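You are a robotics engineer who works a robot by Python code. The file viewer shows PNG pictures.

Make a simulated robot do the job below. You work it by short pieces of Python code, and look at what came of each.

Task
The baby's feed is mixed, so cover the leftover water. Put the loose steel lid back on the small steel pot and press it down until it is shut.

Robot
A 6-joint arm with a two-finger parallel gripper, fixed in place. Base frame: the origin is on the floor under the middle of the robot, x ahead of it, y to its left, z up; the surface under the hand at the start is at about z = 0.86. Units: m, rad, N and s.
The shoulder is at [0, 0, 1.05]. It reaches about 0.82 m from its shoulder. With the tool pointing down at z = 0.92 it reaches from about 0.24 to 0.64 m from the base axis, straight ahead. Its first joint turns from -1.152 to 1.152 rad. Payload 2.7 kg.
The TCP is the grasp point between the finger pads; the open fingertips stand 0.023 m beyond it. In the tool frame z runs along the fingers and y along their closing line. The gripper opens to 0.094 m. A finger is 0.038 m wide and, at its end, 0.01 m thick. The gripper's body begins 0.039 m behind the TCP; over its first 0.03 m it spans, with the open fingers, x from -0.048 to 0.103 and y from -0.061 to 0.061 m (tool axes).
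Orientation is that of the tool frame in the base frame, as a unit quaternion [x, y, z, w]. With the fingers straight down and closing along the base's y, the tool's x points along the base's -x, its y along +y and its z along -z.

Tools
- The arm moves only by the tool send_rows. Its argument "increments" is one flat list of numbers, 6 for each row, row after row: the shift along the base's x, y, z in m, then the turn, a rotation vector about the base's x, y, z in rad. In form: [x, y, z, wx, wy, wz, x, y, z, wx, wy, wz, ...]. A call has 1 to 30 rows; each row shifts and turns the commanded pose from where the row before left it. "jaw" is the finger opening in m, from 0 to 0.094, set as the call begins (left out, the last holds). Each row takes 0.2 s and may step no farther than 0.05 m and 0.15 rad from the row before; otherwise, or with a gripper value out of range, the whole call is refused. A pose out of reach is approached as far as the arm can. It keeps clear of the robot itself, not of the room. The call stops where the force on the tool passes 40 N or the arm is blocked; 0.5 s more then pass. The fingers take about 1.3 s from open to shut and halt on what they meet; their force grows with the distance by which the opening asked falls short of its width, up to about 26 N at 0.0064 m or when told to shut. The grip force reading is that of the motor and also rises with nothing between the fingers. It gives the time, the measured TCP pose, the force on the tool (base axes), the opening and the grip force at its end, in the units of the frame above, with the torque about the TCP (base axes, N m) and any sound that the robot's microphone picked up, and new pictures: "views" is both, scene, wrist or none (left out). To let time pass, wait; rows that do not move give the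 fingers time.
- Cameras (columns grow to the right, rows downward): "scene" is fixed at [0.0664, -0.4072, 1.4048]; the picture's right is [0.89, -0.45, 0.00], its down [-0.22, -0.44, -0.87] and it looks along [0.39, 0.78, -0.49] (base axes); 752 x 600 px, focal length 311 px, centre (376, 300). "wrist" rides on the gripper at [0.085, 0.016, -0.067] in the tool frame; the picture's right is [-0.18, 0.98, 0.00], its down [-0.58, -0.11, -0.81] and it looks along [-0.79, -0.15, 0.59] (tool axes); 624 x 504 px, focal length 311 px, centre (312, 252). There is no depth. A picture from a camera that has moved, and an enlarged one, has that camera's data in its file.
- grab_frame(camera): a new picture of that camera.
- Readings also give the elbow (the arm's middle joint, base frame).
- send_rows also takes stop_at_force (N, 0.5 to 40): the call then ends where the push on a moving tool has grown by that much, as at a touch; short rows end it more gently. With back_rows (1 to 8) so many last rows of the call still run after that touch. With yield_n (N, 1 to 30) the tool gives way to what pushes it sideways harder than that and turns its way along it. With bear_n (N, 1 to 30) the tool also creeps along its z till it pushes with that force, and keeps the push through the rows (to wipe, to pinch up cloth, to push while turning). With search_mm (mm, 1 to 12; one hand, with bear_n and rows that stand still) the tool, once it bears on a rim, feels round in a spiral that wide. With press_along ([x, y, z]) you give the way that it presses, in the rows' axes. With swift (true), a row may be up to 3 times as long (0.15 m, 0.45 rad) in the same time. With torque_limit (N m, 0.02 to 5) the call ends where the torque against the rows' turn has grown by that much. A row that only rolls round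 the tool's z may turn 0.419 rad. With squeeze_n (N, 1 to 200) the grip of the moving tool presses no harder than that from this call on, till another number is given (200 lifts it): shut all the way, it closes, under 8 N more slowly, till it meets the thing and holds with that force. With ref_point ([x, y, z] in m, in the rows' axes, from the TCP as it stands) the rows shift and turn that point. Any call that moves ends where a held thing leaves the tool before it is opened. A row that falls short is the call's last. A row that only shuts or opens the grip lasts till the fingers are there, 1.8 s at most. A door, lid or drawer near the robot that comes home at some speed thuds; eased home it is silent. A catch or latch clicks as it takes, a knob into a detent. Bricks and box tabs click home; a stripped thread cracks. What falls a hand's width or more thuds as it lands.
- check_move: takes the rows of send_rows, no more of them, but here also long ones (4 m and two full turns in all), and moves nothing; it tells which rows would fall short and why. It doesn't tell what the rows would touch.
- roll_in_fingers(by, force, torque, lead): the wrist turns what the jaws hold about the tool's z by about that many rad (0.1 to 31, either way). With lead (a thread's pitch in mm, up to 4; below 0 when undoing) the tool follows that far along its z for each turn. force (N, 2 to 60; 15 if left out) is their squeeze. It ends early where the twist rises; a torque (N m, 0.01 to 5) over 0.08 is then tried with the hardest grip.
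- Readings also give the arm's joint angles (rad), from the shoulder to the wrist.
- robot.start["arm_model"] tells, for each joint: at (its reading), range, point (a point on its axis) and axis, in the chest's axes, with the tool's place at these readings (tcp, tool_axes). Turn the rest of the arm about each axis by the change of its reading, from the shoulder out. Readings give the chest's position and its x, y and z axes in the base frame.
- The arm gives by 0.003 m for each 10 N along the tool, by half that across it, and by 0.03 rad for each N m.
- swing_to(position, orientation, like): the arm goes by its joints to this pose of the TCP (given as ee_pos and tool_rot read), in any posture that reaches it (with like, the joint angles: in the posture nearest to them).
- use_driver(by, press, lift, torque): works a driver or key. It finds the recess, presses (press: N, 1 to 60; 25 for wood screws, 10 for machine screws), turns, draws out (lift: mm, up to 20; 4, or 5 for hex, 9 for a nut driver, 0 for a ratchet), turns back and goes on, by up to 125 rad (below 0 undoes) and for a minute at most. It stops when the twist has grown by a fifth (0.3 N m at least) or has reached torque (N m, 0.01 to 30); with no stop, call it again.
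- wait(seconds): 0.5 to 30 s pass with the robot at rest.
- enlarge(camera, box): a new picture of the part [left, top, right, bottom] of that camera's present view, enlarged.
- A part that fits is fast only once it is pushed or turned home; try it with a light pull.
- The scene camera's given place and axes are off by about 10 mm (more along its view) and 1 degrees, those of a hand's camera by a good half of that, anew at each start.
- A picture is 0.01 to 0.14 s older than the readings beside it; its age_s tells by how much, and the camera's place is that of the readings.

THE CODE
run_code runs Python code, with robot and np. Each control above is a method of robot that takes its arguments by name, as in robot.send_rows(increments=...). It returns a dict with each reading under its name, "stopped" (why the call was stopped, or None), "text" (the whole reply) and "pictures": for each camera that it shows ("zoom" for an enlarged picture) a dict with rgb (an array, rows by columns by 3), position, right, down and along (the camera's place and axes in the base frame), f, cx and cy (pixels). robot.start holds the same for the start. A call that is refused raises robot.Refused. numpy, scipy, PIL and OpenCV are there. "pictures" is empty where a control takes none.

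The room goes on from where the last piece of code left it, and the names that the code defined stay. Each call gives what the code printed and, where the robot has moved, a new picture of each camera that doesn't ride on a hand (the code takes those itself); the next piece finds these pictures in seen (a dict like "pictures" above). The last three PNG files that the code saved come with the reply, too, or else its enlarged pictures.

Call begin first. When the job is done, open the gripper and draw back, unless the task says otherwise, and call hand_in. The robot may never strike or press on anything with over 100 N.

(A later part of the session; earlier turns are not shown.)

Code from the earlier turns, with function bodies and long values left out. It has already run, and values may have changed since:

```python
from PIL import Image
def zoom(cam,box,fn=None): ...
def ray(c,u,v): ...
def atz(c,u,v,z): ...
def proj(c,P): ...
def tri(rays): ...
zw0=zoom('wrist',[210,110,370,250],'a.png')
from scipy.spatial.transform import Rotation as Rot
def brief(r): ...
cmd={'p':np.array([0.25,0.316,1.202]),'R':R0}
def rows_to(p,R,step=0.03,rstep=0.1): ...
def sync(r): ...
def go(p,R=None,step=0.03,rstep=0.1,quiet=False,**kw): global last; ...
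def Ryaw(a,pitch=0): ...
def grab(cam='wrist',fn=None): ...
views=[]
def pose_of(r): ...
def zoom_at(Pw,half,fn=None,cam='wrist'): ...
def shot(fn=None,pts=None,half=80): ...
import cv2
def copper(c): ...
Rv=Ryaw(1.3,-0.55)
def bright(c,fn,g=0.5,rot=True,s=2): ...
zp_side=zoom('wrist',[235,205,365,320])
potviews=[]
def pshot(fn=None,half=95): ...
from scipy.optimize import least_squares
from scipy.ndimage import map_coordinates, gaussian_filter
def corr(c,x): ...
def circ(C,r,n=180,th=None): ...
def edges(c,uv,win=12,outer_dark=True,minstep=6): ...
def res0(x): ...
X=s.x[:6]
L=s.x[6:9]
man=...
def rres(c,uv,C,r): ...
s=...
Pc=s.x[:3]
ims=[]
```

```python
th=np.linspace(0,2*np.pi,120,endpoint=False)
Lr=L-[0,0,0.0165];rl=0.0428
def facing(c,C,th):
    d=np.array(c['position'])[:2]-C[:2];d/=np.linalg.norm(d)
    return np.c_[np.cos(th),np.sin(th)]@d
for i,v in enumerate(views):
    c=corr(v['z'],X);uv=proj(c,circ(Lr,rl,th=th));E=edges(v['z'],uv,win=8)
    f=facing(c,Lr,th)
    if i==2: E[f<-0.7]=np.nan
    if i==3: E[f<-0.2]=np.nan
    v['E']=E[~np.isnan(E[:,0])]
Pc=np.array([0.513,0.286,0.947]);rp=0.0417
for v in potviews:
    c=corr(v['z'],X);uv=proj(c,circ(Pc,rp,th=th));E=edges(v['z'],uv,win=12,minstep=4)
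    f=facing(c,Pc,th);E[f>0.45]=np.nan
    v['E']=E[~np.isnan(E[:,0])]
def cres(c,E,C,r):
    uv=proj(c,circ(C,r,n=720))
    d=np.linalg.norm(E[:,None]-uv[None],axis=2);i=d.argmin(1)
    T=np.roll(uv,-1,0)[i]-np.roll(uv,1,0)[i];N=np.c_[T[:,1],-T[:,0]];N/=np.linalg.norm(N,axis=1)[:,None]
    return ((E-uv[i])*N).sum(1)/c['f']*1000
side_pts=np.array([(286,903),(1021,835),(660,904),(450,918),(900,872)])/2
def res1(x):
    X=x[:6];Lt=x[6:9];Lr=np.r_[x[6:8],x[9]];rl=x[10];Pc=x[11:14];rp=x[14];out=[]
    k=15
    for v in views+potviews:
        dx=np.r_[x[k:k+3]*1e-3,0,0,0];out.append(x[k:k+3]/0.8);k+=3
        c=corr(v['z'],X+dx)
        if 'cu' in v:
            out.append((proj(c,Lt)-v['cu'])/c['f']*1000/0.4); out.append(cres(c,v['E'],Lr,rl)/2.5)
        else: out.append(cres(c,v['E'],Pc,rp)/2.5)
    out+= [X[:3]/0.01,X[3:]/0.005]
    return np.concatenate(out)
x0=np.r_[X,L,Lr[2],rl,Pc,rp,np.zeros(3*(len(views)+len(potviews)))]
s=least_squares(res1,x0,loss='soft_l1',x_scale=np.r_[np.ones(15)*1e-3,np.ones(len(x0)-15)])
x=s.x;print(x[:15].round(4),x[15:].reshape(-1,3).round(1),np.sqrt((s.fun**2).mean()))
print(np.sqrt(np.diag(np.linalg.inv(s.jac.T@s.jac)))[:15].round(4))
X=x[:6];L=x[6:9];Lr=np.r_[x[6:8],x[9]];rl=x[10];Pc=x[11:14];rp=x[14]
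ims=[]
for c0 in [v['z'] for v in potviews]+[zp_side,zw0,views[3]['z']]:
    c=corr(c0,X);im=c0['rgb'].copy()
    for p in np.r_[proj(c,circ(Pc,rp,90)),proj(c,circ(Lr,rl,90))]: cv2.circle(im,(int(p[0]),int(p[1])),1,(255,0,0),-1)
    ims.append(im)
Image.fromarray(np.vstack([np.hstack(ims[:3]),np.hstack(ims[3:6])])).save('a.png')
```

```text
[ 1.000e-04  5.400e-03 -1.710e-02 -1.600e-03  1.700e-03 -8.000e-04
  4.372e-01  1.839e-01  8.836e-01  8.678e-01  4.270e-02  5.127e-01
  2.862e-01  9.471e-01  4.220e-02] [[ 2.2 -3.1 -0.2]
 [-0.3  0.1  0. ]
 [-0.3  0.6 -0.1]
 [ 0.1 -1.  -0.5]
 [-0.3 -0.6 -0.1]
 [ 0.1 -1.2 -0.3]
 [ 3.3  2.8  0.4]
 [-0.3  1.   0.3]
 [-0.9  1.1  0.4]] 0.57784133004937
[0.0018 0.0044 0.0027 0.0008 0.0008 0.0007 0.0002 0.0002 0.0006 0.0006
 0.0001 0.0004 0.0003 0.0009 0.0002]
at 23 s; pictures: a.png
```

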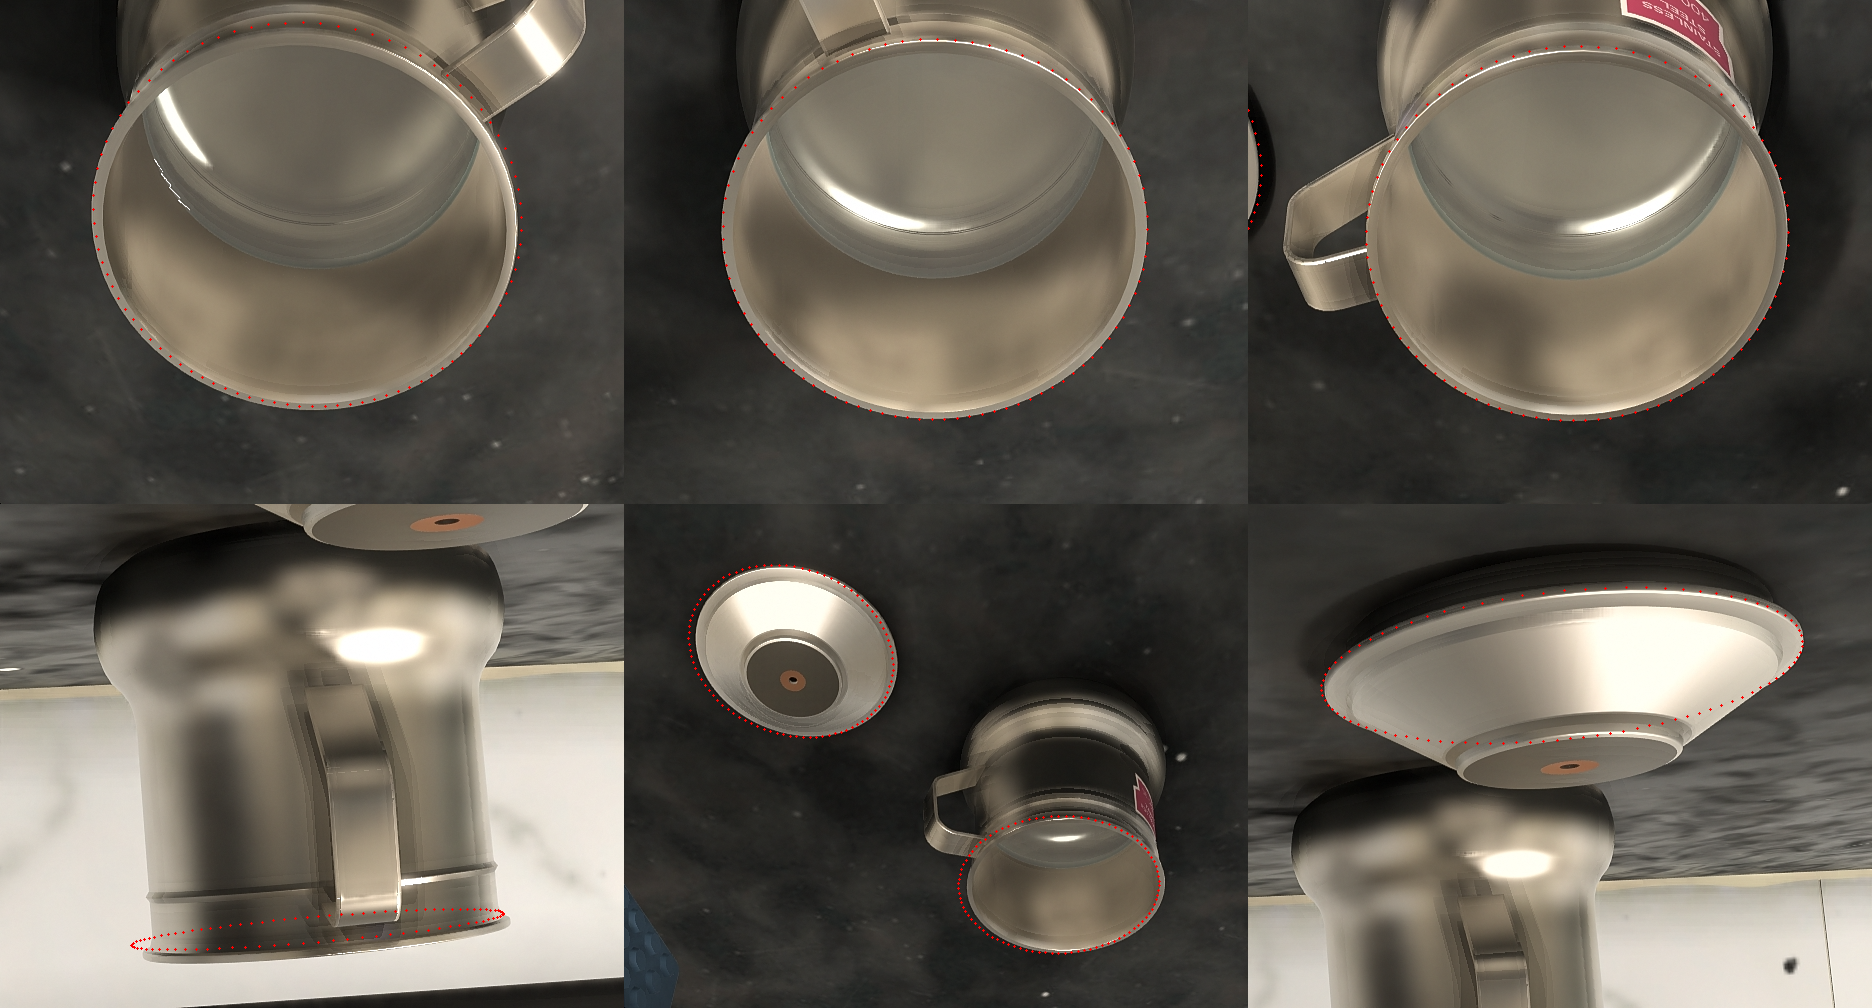

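```python
Rg=Ryaw(0.45)
go([0.4372,0.1839,1.01],Rg,quiet=True)
go([0.4372,0.1839,0.93],Rg,step=0.02,quiet=True)
r=go([0.4372,0.1839,0.903],Rg,step=0.01,stop_at_force=5)
c=grab('wrist','a.png')
def fit_circle(c0,C,r,win=8,mask=None,free='xy',minstep=5):
    c=corr(c0,X);uv=proj(c,circ(C,r,th=th));E=edges(c0,uv,win=win,minstep=minstep)
    if mask is not None: E[~mask(facing(c,C,th))]=np.nan
    E=E[~np.isnan(E[:,0])]
    if free=='xy': f=lambda y:cres(c,E,np.r_[y[:2],C[2]],y[2]); y0=np.r_[C[:2],r]
    else: f=lambda y:cres(c,E,y,r); y0=np.array(C)
    s=least_squares(f,y0,loss='cauchy',x_scale=1e-3,f_scale=1.0)
    return s.x,E,np.median(abs(s.fun))
z=zoom('wrist',[190,90,450,300],'b.png')
e=copper(z);print(e,atz(corr(z,X),e[0][0]+.5,e[0][1]+.5,L[2]))
print(fit_circle(z,Lr,rl)[::2])
zoom('scene',[355,305,440,373],'c.png');
```

```text
{'stopped': None, 'time': 29.0, 'ee_pos': [0.437, 0.1828, 0.9014], 'tool_rot': [-0.224, 0.975, 0.001, -0.001], 'wrist_force': [0.6, -0.8, -0.7], 'moment': [0.03, 0.01, 0.0], 'finger_gap': 0.0942, 'gripper_force': 0.0}
['joint angles: [-0.499, 0.686, 0.0, 1.669, 0.005, 0.789, 0.044]', "joints allow a turn about the tool's z of: [2.967, -2.967]"]
((299.9465637207031, 275.7660217285156), (41.23141860961914, 65.54613494873047), 87.64521789550781) [0.43835449 0.18357221 0.88362396]
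(array([0.43869053, 0.18369934, 0.04344506]), np.float64(0.3488897086258378))
at 29 s; pictures: scene, a.png, b.png, c.png
```

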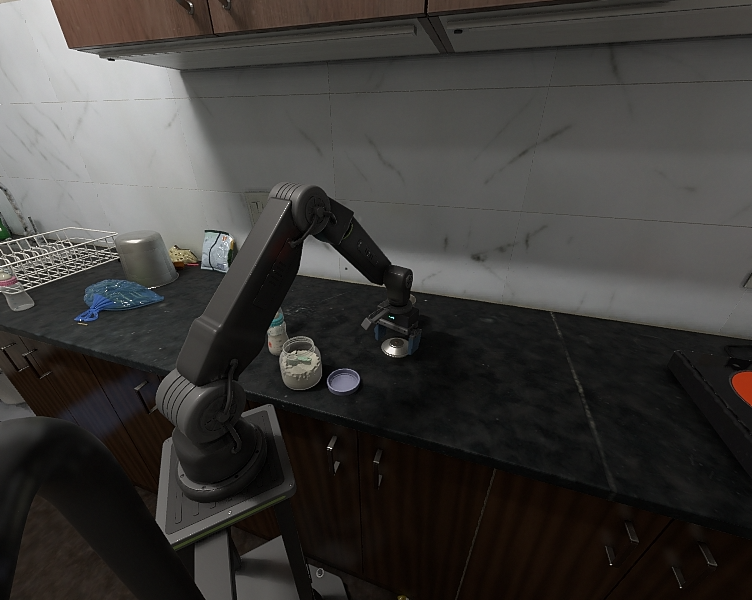

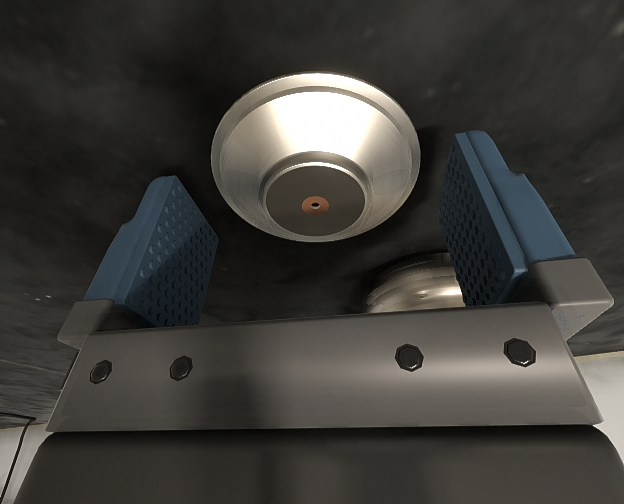

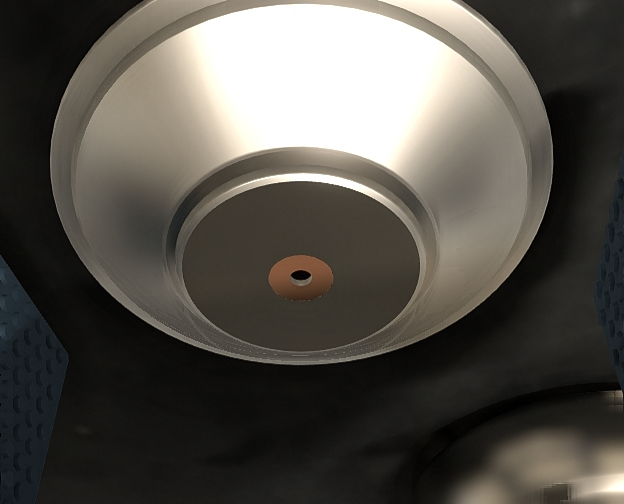

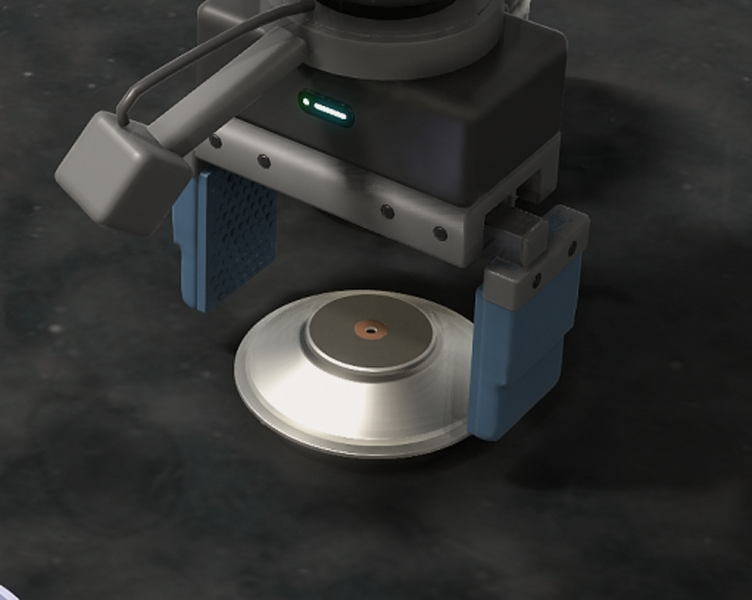

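```python
p,R=pose_of(last)
for cc in (c,corr(c,X)):
    print(np.round(proj(cc,[p+R.apply([sx*.019,sy*.0471,.023]) for sy in (-1,1) for sx in (1,-1)]),1).tolist())
zl=zoom('wrist',[130,165,240,255]);zr=zoom('wrist',[400,125,510,215])
for zz,fn in ((zl,'a.png'),(zr,'b.png')):
    im=(255*(zz['rgb']/255.)**.6).astype(np.uint8)
    for cc,col in ((zz,(255,0,0)),(corr(zz,X),(0,255,0))):
        for q in proj(cc,[p+R.apply([sx*.019,sy*.0471,.023]) for sy in (-1,1) for sx in np.linspace(1,-1,9)]): cv2.circle(im,(int(q[0]),int(q[1])),2,col,-1)
    Image.fromarray(im).save(fn)
print(fit_circle(z,Lr,rl,free='xyz')[::2])
```

```text
[[178.2, 177.3], [220.6, 239.6], [440.9, 135.4], [428.2, 213.8]]
[[182.6, 171.1], [222.8, 234.7], [444.6, 134.0], [429.9, 212.3]]
(array([0.43726369, 0.18327805, 0.86953595]), np.float64(0.3488913221020868))
at 29 s; pictures: a.png, b.png
```

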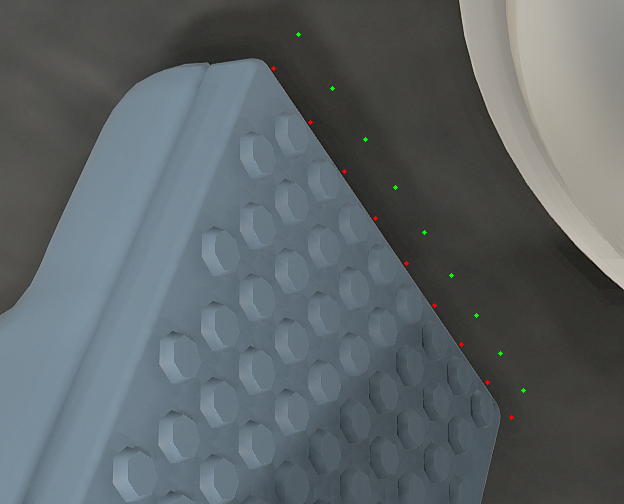

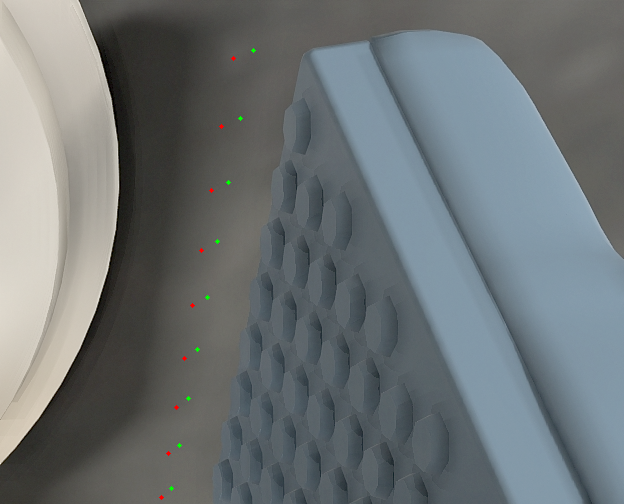

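```python
r=go([0.4378,0.1846,0.892],Rg,step=0.004,stop_at_force=4)
keep=cmd['p'].copy()
r=go([0.4378,0.1846,0.880],Rg,step=0.001,stop_at_force=3)
c=grab('wrist','a.png')
zoom('scene',[365,320,430,372],'c.png');
```

```text
{'stopped': None, 'time': 29.9, 'ee_pos': [0.4366, 0.1836, 0.8901], 'tool_rot': [-0.224, 0.975, 0.001, -0.001], 'wrist_force': [0.0, -0.7, 0.3], 'moment': [-0.02, 0.03, 0.01], 'finger_gap': 0.0942, 'gripper_force': 0.0}
['joint angles: [-0.499, 0.709, 0.0, 1.667, 0.005, 0.768, 0.044]', "joints allow a turn about the tool's z of: [2.967, -2.967]"]
{'stopped': "stopped in row 13: the force on the tool changed by as much as was asked; the commanded pose now lies on the row's line, as far along as the tool got", 'time': 33.1, 'ee_pos': [0.4372, 0.1846, 0.8824], 'tool_rot': [-0.223, 0.975, 0.001, -0.001], 'wrist_force': [-0.2, -0.2, 1.0], 'moment': [-0.05, -0.01, -0.01], 'finger_gap': 0.0941, 'gripper_force': 0.0}
['joint angles: [-0.499, 0.726, 0.0, 1.667, 0.003, 0.749, 0.045]', "joints allow a turn about the tool's z of: [2.967, -2.967]", "stopped in row 13: the force on the tool changed by as much as was asked; the commanded pose now lies on the row's line, as far along as the tool got"]
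at 33 s; pictures: scene, a.png, c.png
```

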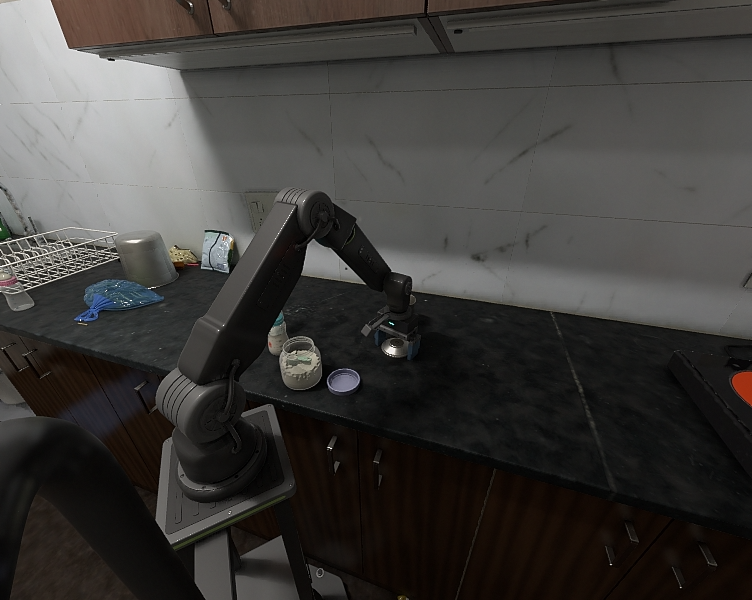

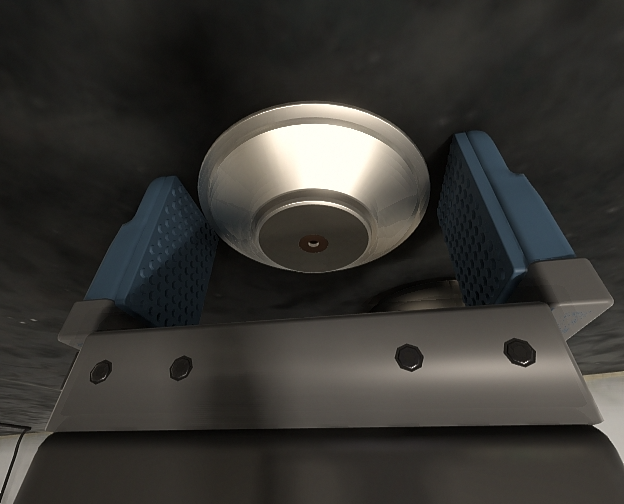

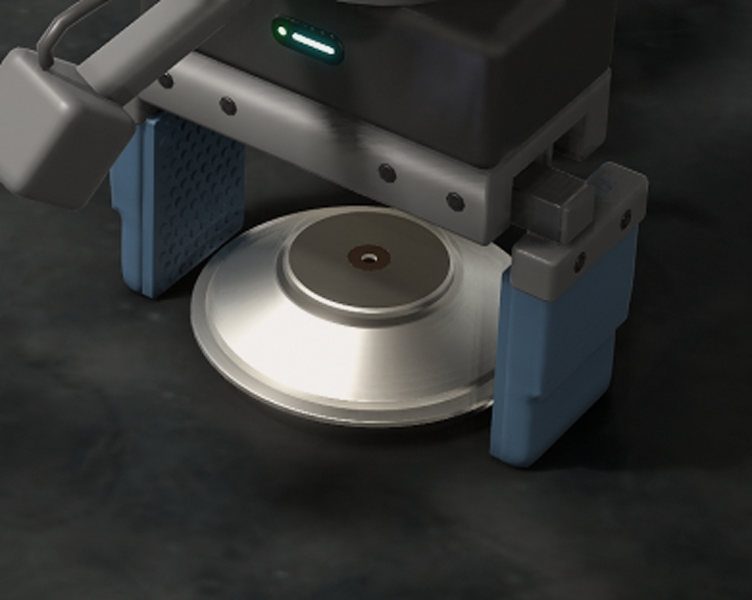

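```python
r=go([0.4376,0.1842,0.8862],Rg,step=0.002)
zpre=zoom('wrist',[180,85,450,303]);ppre=pose_of(r)
print(fit_circle(zpre,np.array([.4375,.1835,.869]),rl,free='xyz',mask=lambda f:f>-0.6)[::2])
r=robot.send_rows(increments=[0.]*6*8,jaw=0.0,squeeze_n=16);brief(r);last=r
zpost=zoom('wrist',[180,85,450,303],'a.png')
print(fit_circle(zpost,np.array([.4375,.1835,.869]),rl,free='xyz',mask=lambda f:f>-0.6)[::2])
zoom('scene',[365,320,430,372],'c.png');
```

```text
{'stopped': None, 'time': 33.8, 'ee_pos': [0.4381, 0.1846, 0.8873], 'tool_rot': [-0.224, 0.975, -0.002, 0.002], 'wrist_force': [0.8, 0.0, -0.3], 'moment': [-0.04, 0.01, 0.0], 'finger_gap': 0.0942, 'gripper_force': 0.0}
['joint angles: [-0.501, 0.716, 0.0, 1.67, -0.005, 0.75, 0.052]', "joints allow a turn about the tool's z of: [2.967, -2.967]"]
(array([0.43756541, 0.1826927 , 0.86976803]), np.float64(0.6950872311634353))
{'stopped': None, 'time': 36.4, 'ee_pos': [0.4381, 0.1846, 0.8873], 'tool_rot': [-0.224, 0.975, -0.002, 0.003], 'wrist_force': [1.1, -0.1, -0.2], 'moment': [-0.02, 0.0, 0.01], 'finger_gap': 0.0829, 'gripper_force': 15.2}
['mean force: [0.06, -0.07, 0.09]', 'joint angles: [-0.501, 0.716, 0.0, 1.67, -0.005, 0.75, 0.052]', "joints allow a turn about the tool's z of: [2.967, -2.967]"]
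(array([0.43779576, 0.18250572, 0.86965071]), np.float64(1.0919789118029017))
at 36 s; pictures: scene, a.png, c.png
```

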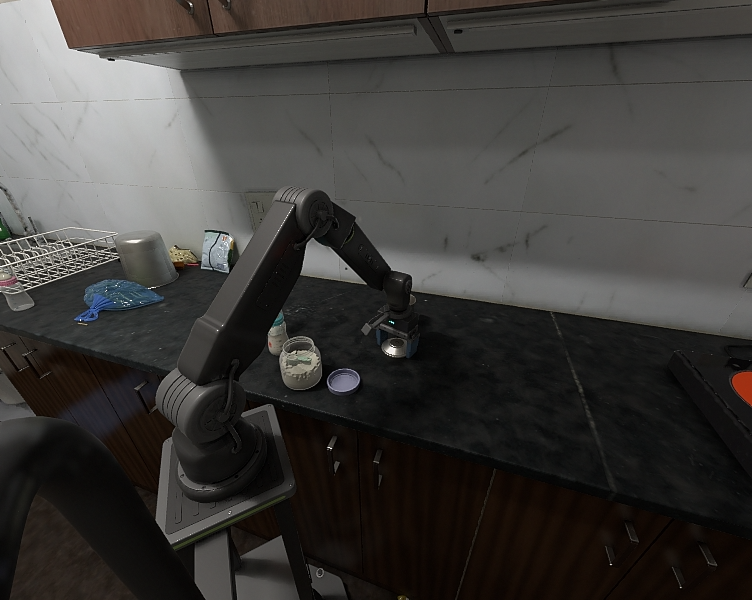

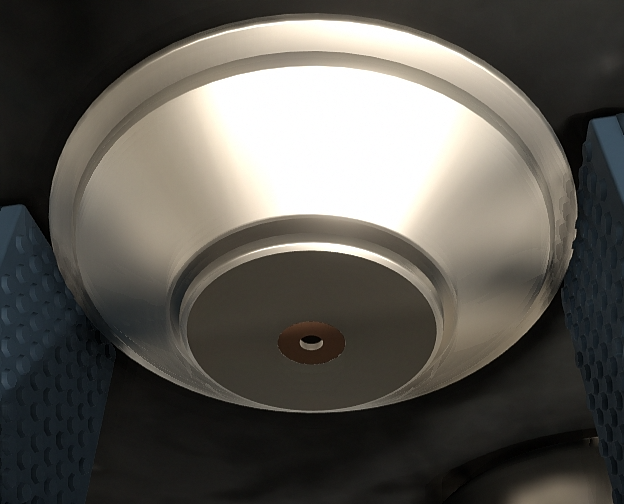

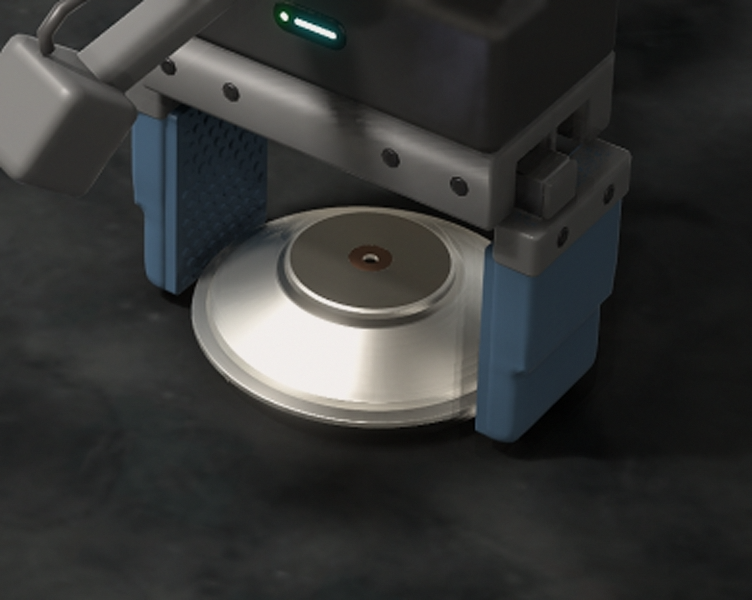

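```python
pg=pose_of(last)
r=go([0.4376,0.1842,0.90],Rg,step=0.003)
r=go([0.4376,0.1842,0.93],Rg,step=0.008)
zl1=zoom('wrist',[180,85,450,303],'a.png')
Image.fromarray(cv2.absdiff(zl1['rgb'],zpost['rgb'])).save('b.png')
zoom('scene',[365,305,430,357],'c.png');
```

```text
{'stopped': None, 'time': 37.7, 'ee_pos': [0.4377, 0.1837, 0.8997], 'tool_rot': [-0.224, 0.975, -0.002, 0.003], 'wrist_force': [-0.7, 0.1, -0.7], 'moment': [0.0, -0.01, -0.02], 'finger_gap': 0.0829, 'gripper_force': 15.2}
['joint angles: [-0.501, 0.691, 0.0, 1.667, -0.005, 0.78, 0.054]', "joints allow a turn about the tool's z of: [2.967, -2.967]"]
{'stopped': None, 'time': 38.8, 'ee_pos': [0.4385, 0.1827, 0.9303], 'tool_rot': [-0.224, 0.975, -0.002, 0.003], 'wrist_force': [0.5, -0.2, -0.4], 'moment': [0.0, 0.02, 0.0], 'finger_gap': 0.0829, 'gripper_force': 15.4}
['joint angles: [-0.501, 0.63, 0.0, 1.66, -0.005, 0.848, 0.052]', "joints allow a turn about the tool's z of: [2.967, -2.967]"]
at 39 s; pictures: scene, a.png, b.png, c.png
```

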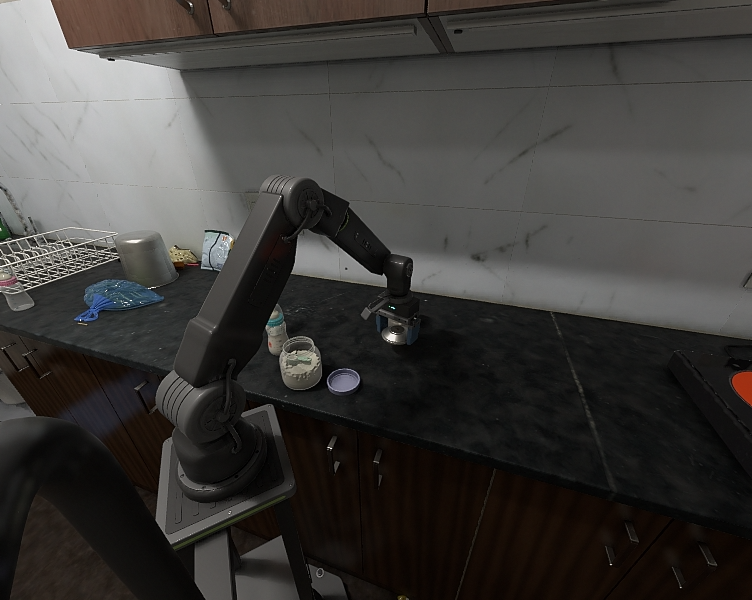

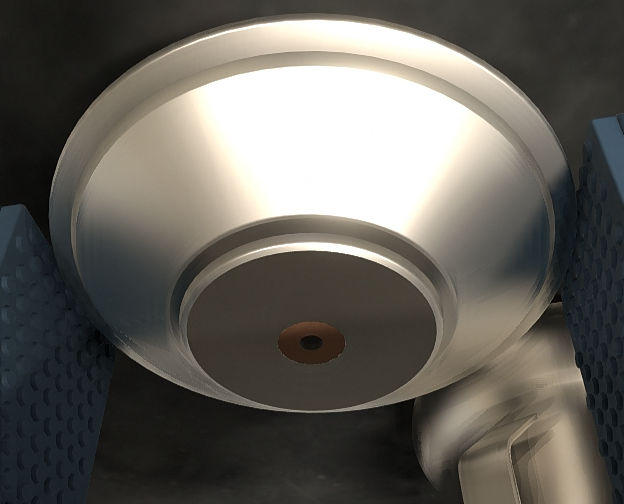

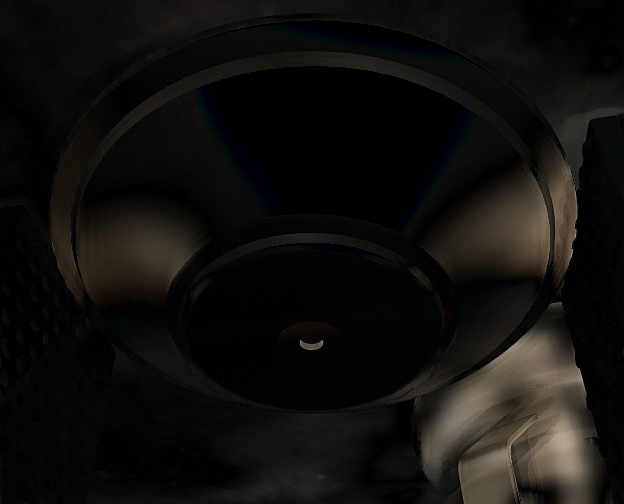

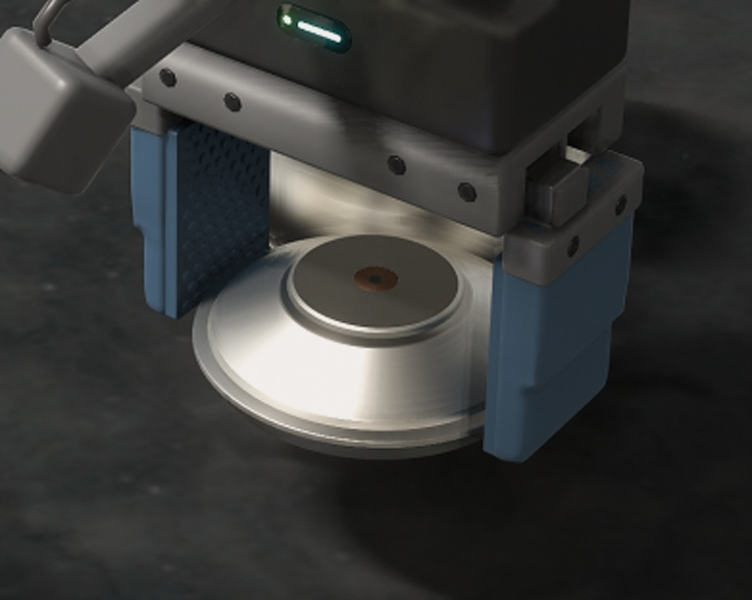

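```python
r=go([0.4376,0.1842,1.03],Rg,step=0.015,quiet=True)
r=go([0.513,0.287,1.03],Rg,step=0.015)
h1=grab('wrist','a.png'); zh1=zoom('wrist',[180,10,450,228]);ph1=pose_of(r)
def over(c0,circles,fn,g=0.8,XX=None,s=2):
    c=corr(c0,X if XX is None else XX);im=(255*(c0['rgb']/255.)**g).astype(np.uint8);im=cv2.resize(im,None,fx=s,fy=s,interpolation=cv2.INTER_CUBIC)
    for (C,r_),col in zip(circles,[(255,0,0),(0,255,0),(0,128,255)]):
        for p in proj(c,circ(C,r_,90))*s: cv2.circle(im,(int(p[0]),int(p[1])),1,col,-1)
    Image.fromarray(im).save(fn)
off=pg[1].inv().apply(np.array([0.4378,0.1826,0.8697])-pg[0]);print(off)
Lh=ph1[0]+ph1[1].apply(off)
over(zh1,[(np.array([.5127,.2862,.949]),.0417),(Lh,rl)],'b.png')
zoom('scene',[365,265,440,335],'c.png');
```

```text
{'stopped': None, 'time': 42.8, 'ee_pos': [0.5134, 0.286, 1.0298], 'tool_rot': [-0.224, 0.975, -0.002, 0.002], 'wrist_force': [0.5, -0.6, -0.3], 'moment': [0.05, 0.02, -0.01], 'finger_gap': 0.0829, 'gripper_force': 16.1}
['joint angles: [-0.592, 0.881, 0.0, 0.867, -0.003, 1.389, 0.141]', "joints allow a turn about the tool's z of: [2.793, -3.142]"]
[ 0.00122995 -0.00157629  0.01760263]
at 43 s; pictures: scene, a.png, b.png, c.png
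```

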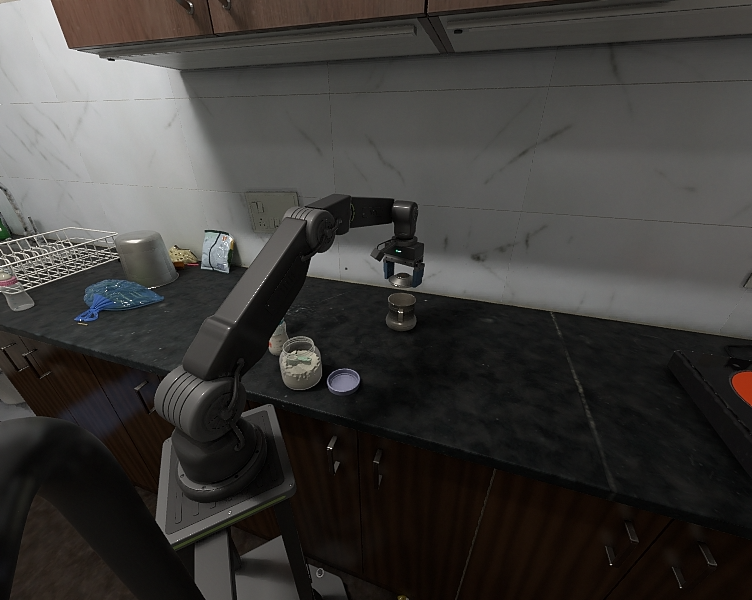

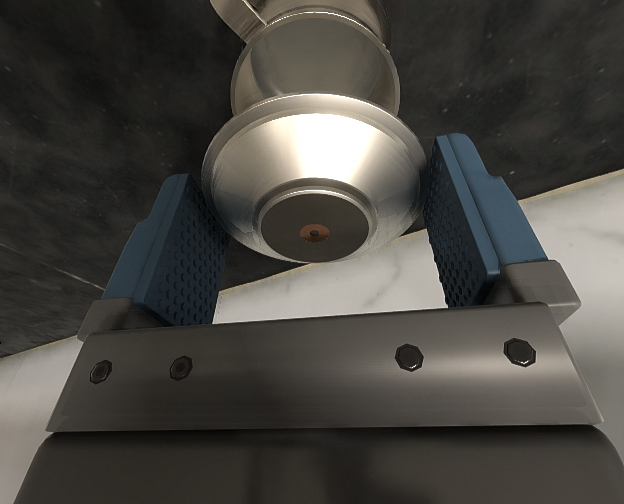

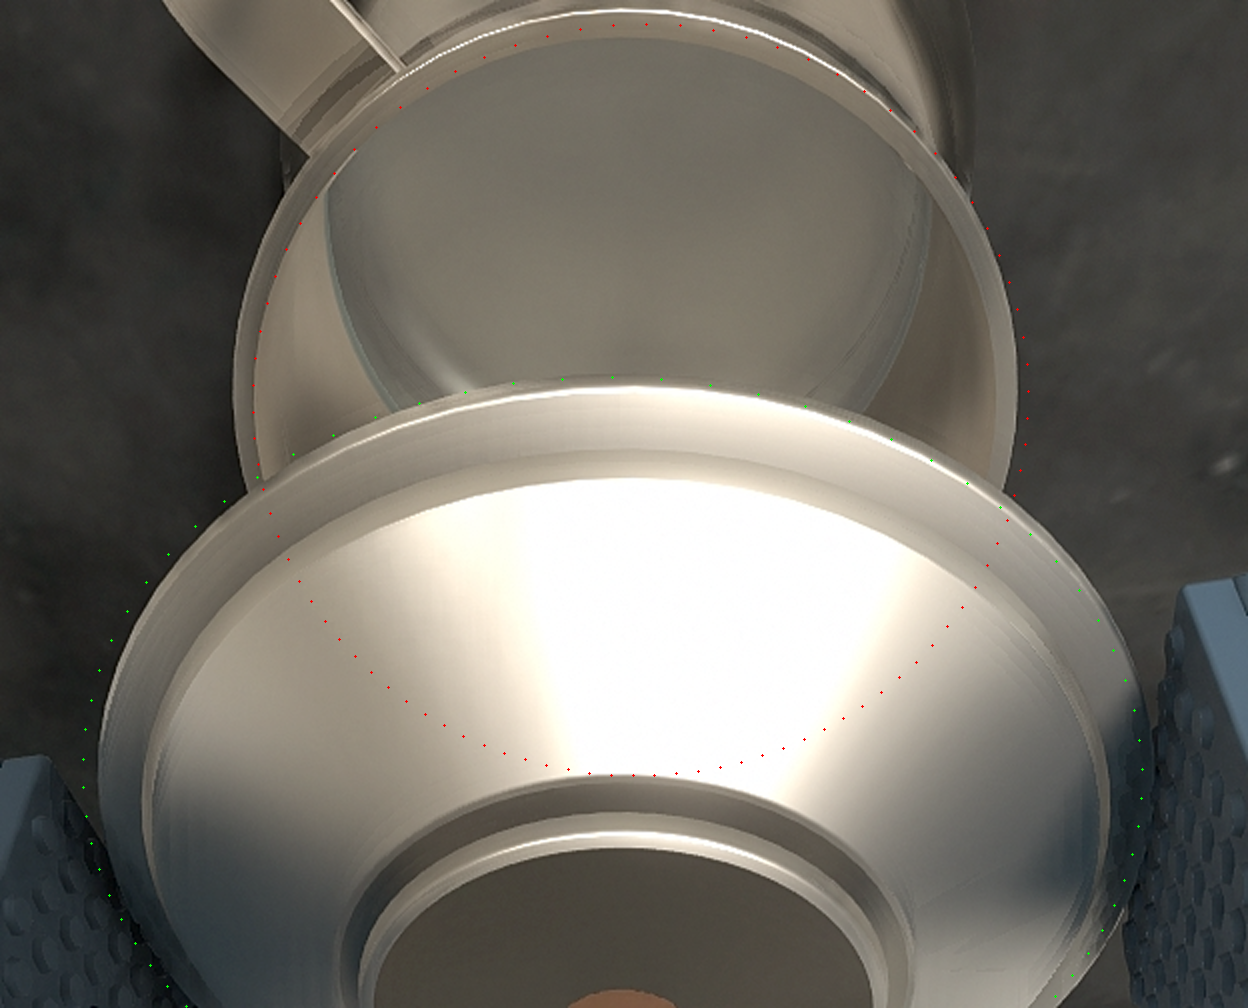

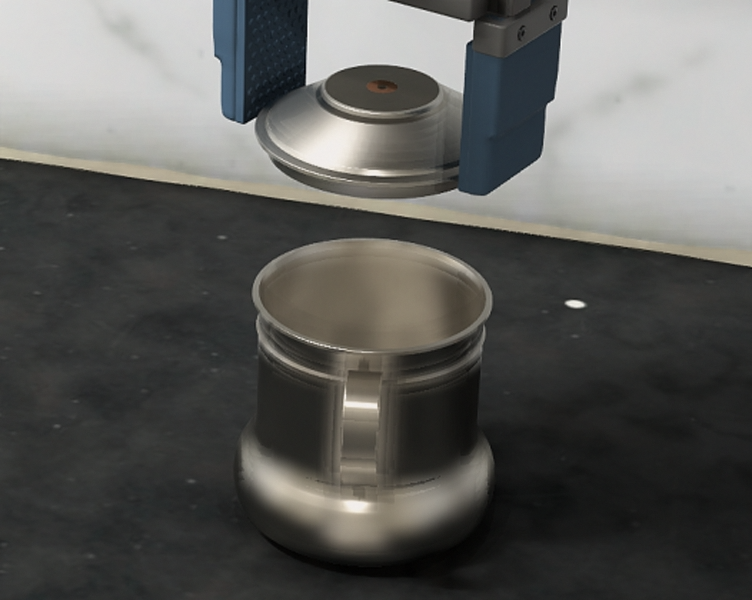

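```python
def edges2(c0,uv,win,pol,minstep=3,sig=0.8):
    g=gaussian_filter(c0['rgb'].astype(float).mean(-1),sig);g=np.sqrt(g)*10
    ctr=uv.mean(0);out=[]
    T=np.roll(uv,-1,0)-np.roll(uv,1,0);N=np.c_[T[:,1],-T[:,0]];N/=np.linalg.norm(N,axis=1)[:,None]
    N*=np.sign(((uv-ctr)*N).sum(1))[:,None]
    s=np.arange(-win,win+.01,0.25)
    for p,n in zip(uv,N):
        q=p+s[:,None]*n
        if q.min()<1 or q[:,0].max()>g.shape[1]-2 or q[:,1].max()>g.shape[0]-2: out.append([np.nan]*2);continue
        v=map_coordinates(g,[q[:,1]-.5,q[:,0]-.5],order=1)
        d=(v[6:]-v[:-6]); d=abs(d) if pol==0 else pol*d; i=np.argmax(d)
        out.append(q[i+3] if d[i]>minstep else [np.nan]*2)
    return np.array(out)
c=corr(zh1,X)
outer=np.array([(233,390),(1017,385),(243,478),(1007,475),(262,252),(985,238),(245,300),(1005,295),(290,188)])/2
inner=np.array([(254,390),(995,385),(630,38),(500,62),(760,57),(860,112),(400,115)])/2
for rr in (0.0415,0.0422):
    s=least_squares(lambda y:np.r_[cres(c,outer,y[:3],rr),cres(c,inner,y[:3]+[0,0,0.0003],y[3])],[.511,.284,.949,.039],x_scale=1e-3);print(rr,s.x.round(4),s.fun.round(1))
lidpts=np.array([(98,770),(620,375),(1150,760),(150,590),(250,488),(400,410),(850,408),(1000,488),(1100,605),(120,900)])/2
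for rr in (0.0422,0.0427):
    s=least_squares(lambda y:cres(c,lidpts,y,rr),Lh,x_scale=1e-3);print('lid',rr,s.x.round(4),s.fun.round(1),ph1[1].inv().apply(s.x-ph1[0]).round(4))
```

```text
0.0415 [0.5113 0.2842 0.9504 0.0394] [-0.8  0.4 -1.4  0.2  1.3  0.8  0.1  0.6 -1.4 -0.3  1.3  0.7  2.4 -2.7
 -3.1  1.9]
0.0422 [0.5127 0.2845 0.9479 0.0401] [-0.8  0.4 -1.4  0.2  1.3  0.8  0.1  0.6 -1.4 -0.3  1.3  0.7  2.4 -2.7
 -3.1  1.9]
lid 0.0422 [0.5118 0.2845 1.0127] [ 2.2  1.7  1.2 -0.5  0.5  0.7 -2.5 -2.6  1.8 -3. ] [ 0.0022 -0.0006  0.0171]
lid 0.0427 [0.5127 0.2848 1.0117] [ 2.2  1.7  1.2 -0.5  0.5  0.7 -2.5 -2.6  1.8 -3. ] [ 0.0012 -0.0007  0.0181]
at 43 s; pictures: none, as the robot has not moved
```

```python
r=go([0.5127,0.2868,0.992],Rg,step=0.005,stop_at_force=4)
zh2=zoom('wrist',[180,30,450,248]);ph2=pose_of(r)
Lh=ph2[0]+ph2[1].apply([0.0012,-0.0007,0.0181])
over(zh2,[(np.array([.512,.2844,.949]),.0419),(Lh,rl)],'b.png')
zs3=zoom('scene',[375,275,430,319],'c.png');
```

```text
{'stopped': None, 'time': 44.9, 'ee_pos': [0.5136, 0.2858, 0.9918], 'tool_rot': [-0.224, 0.975, -0.002, 0.003], 'wrist_force': [0.6, 0.2, 0.0], 'moment': [-0.01, 0.01, 0.02], 'finger_gap': 0.0829, 'gripper_force': 15.3}
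['joint angles: [-0.592, 0.906, 0.0, 0.942, -0.003, 1.29, 0.141]', "joints allow a turn about the tool's z of: [2.793, -3.142]"]
at 45 s; pictures: scene, b.png, c.png
```

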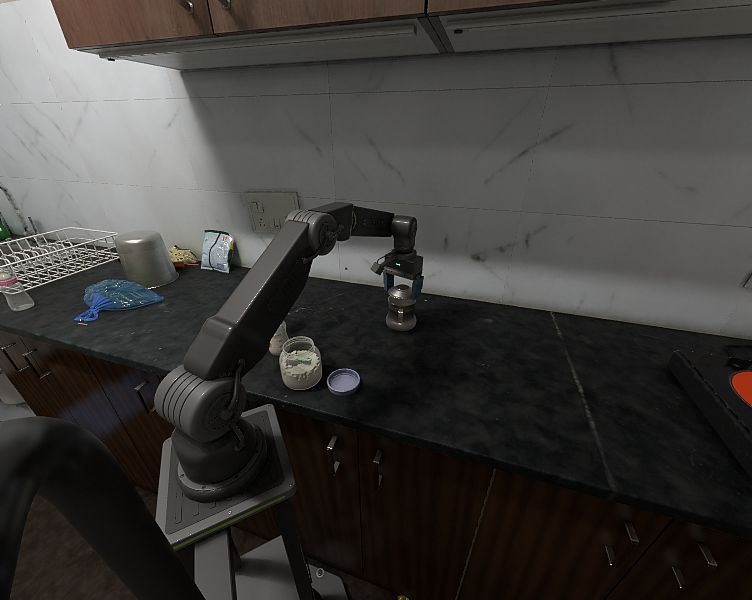

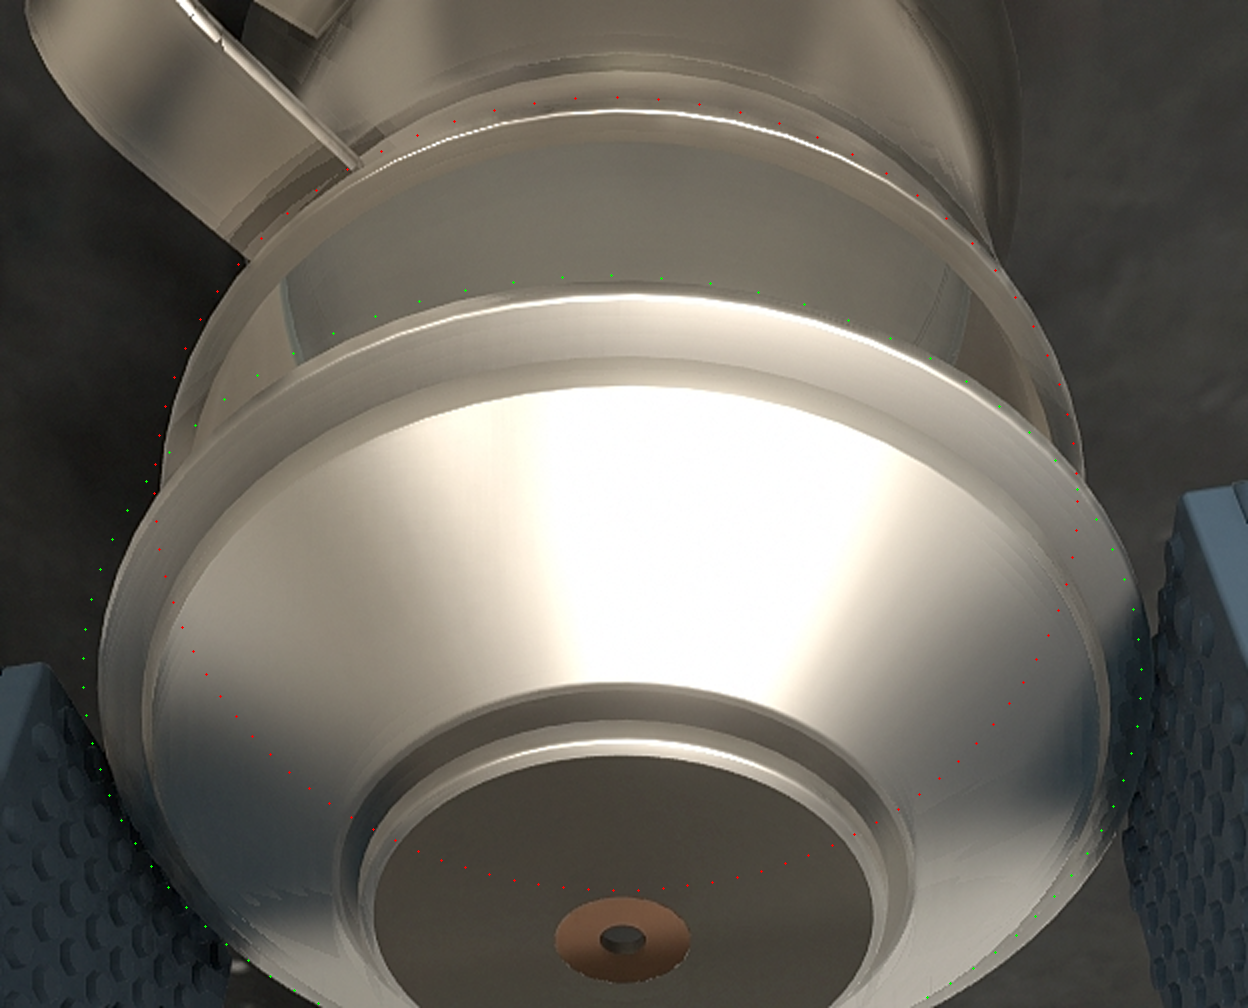

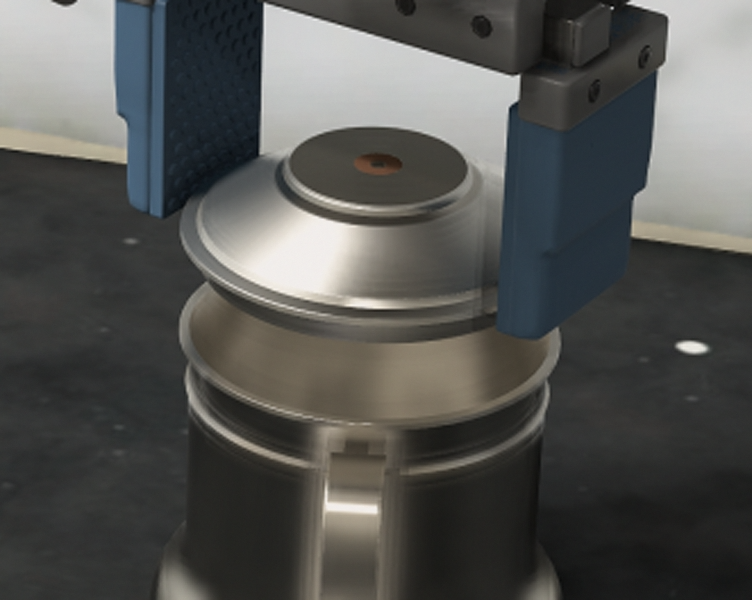

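```python
c1=corr(zh1,X);c2=corr(zh2,X)
def refine(c0,pts,C,r,pol,win=3):
    return pts
def getE(c0,C,r,pol,win,lo,hi):
    c=corr(c0,X);t=np.linspace(0,2*np.pi,240,endpoint=False)
    E=edges2(c0,proj(c,circ(C,r,th=t)),win,pol);f=facing(c,np.array(C),t)
    E[(f<lo)|(f>hi)]=np.nan
    return E[~np.isnan(E[:,0])]
C1=np.array([.512,.2844,.949]);C2=np.array([.5121,.2849,.949])
Eo1=getE(zh1,C1,.0419,-1,4,-0.25,0.5);Ei1=getE(zh1,C1,.0398,1,4,0.8,1.1)
Eo2=getE(zh2,C2,.0419,-1,5,0.2,0.68);Ei2=getE(zh2,C2,.0398,1,6,0.8,1.1)
El=getE(zh2,Lh+[-.0002,.0005,0],rl,-1,6,-0.2,1.1)
for c0,Es,fn in ((zh1,[Eo1,Ei1],'a.png'),(zh2,[Eo2,Ei2,El],'b.png')):
    im=cv2.resize(c0['rgb'],None,fx=2,fy=2)
    for E,col in zip(Es,[(255,0,0),(0,255,0),(0,128,255)]):
        for p in E*2: cv2.circle(im,(int(p[0]),int(p[1])),2,col,-1)
    Image.fromarray(im).save(fn)
def f(y): return np.r_[cres(c1,Eo1,y[:3],y[3]),cres(c1,Ei1,y[:3],y[4]),cres(c2,Eo2,y[:3],y[3]),cres(c2,Ei2,y[:3],y[4])]
s=least_squares(f,[.512,.2845,.949,.042,.04],x_scale=1e-3,loss='cauchy');print(s.x.round(4),np.median(abs(s.fun)))
for rr in (.0415,.0422,.0427):
    s=least_squares(lambda y:np.r_[cres(c2,Eo2,y[:3],rr),cres(c2,Ei2,y[:3],rr*.951)],[.512,.2845,.949],x_scale=1e-3,loss='cauchy');print('pot',rr,s.x.round(4))
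    s=least_squares(lambda y:cres(c2,El,y,rr),Lh,x_scale=1e-3,loss='cauchy');print('lid',rr,s.x.round(4))
```

```text
[0.5118 0.2842 0.9494 0.0419 0.0395] 0.32746641139052474
pot 0.0415 [0.511  0.2848 0.9507]
lid 0.0415 [0.5106 0.285  0.9766]
pot 0.0422 [0.5124 0.2852 0.9489]
lid 0.0422 [0.512  0.2854 0.9752]
pot 0.0427 [0.5133 0.2854 0.9475]
lid 0.0427 [0.5129 0.2857 0.9742]
at 45 s; pictures: a.png, b.png
```

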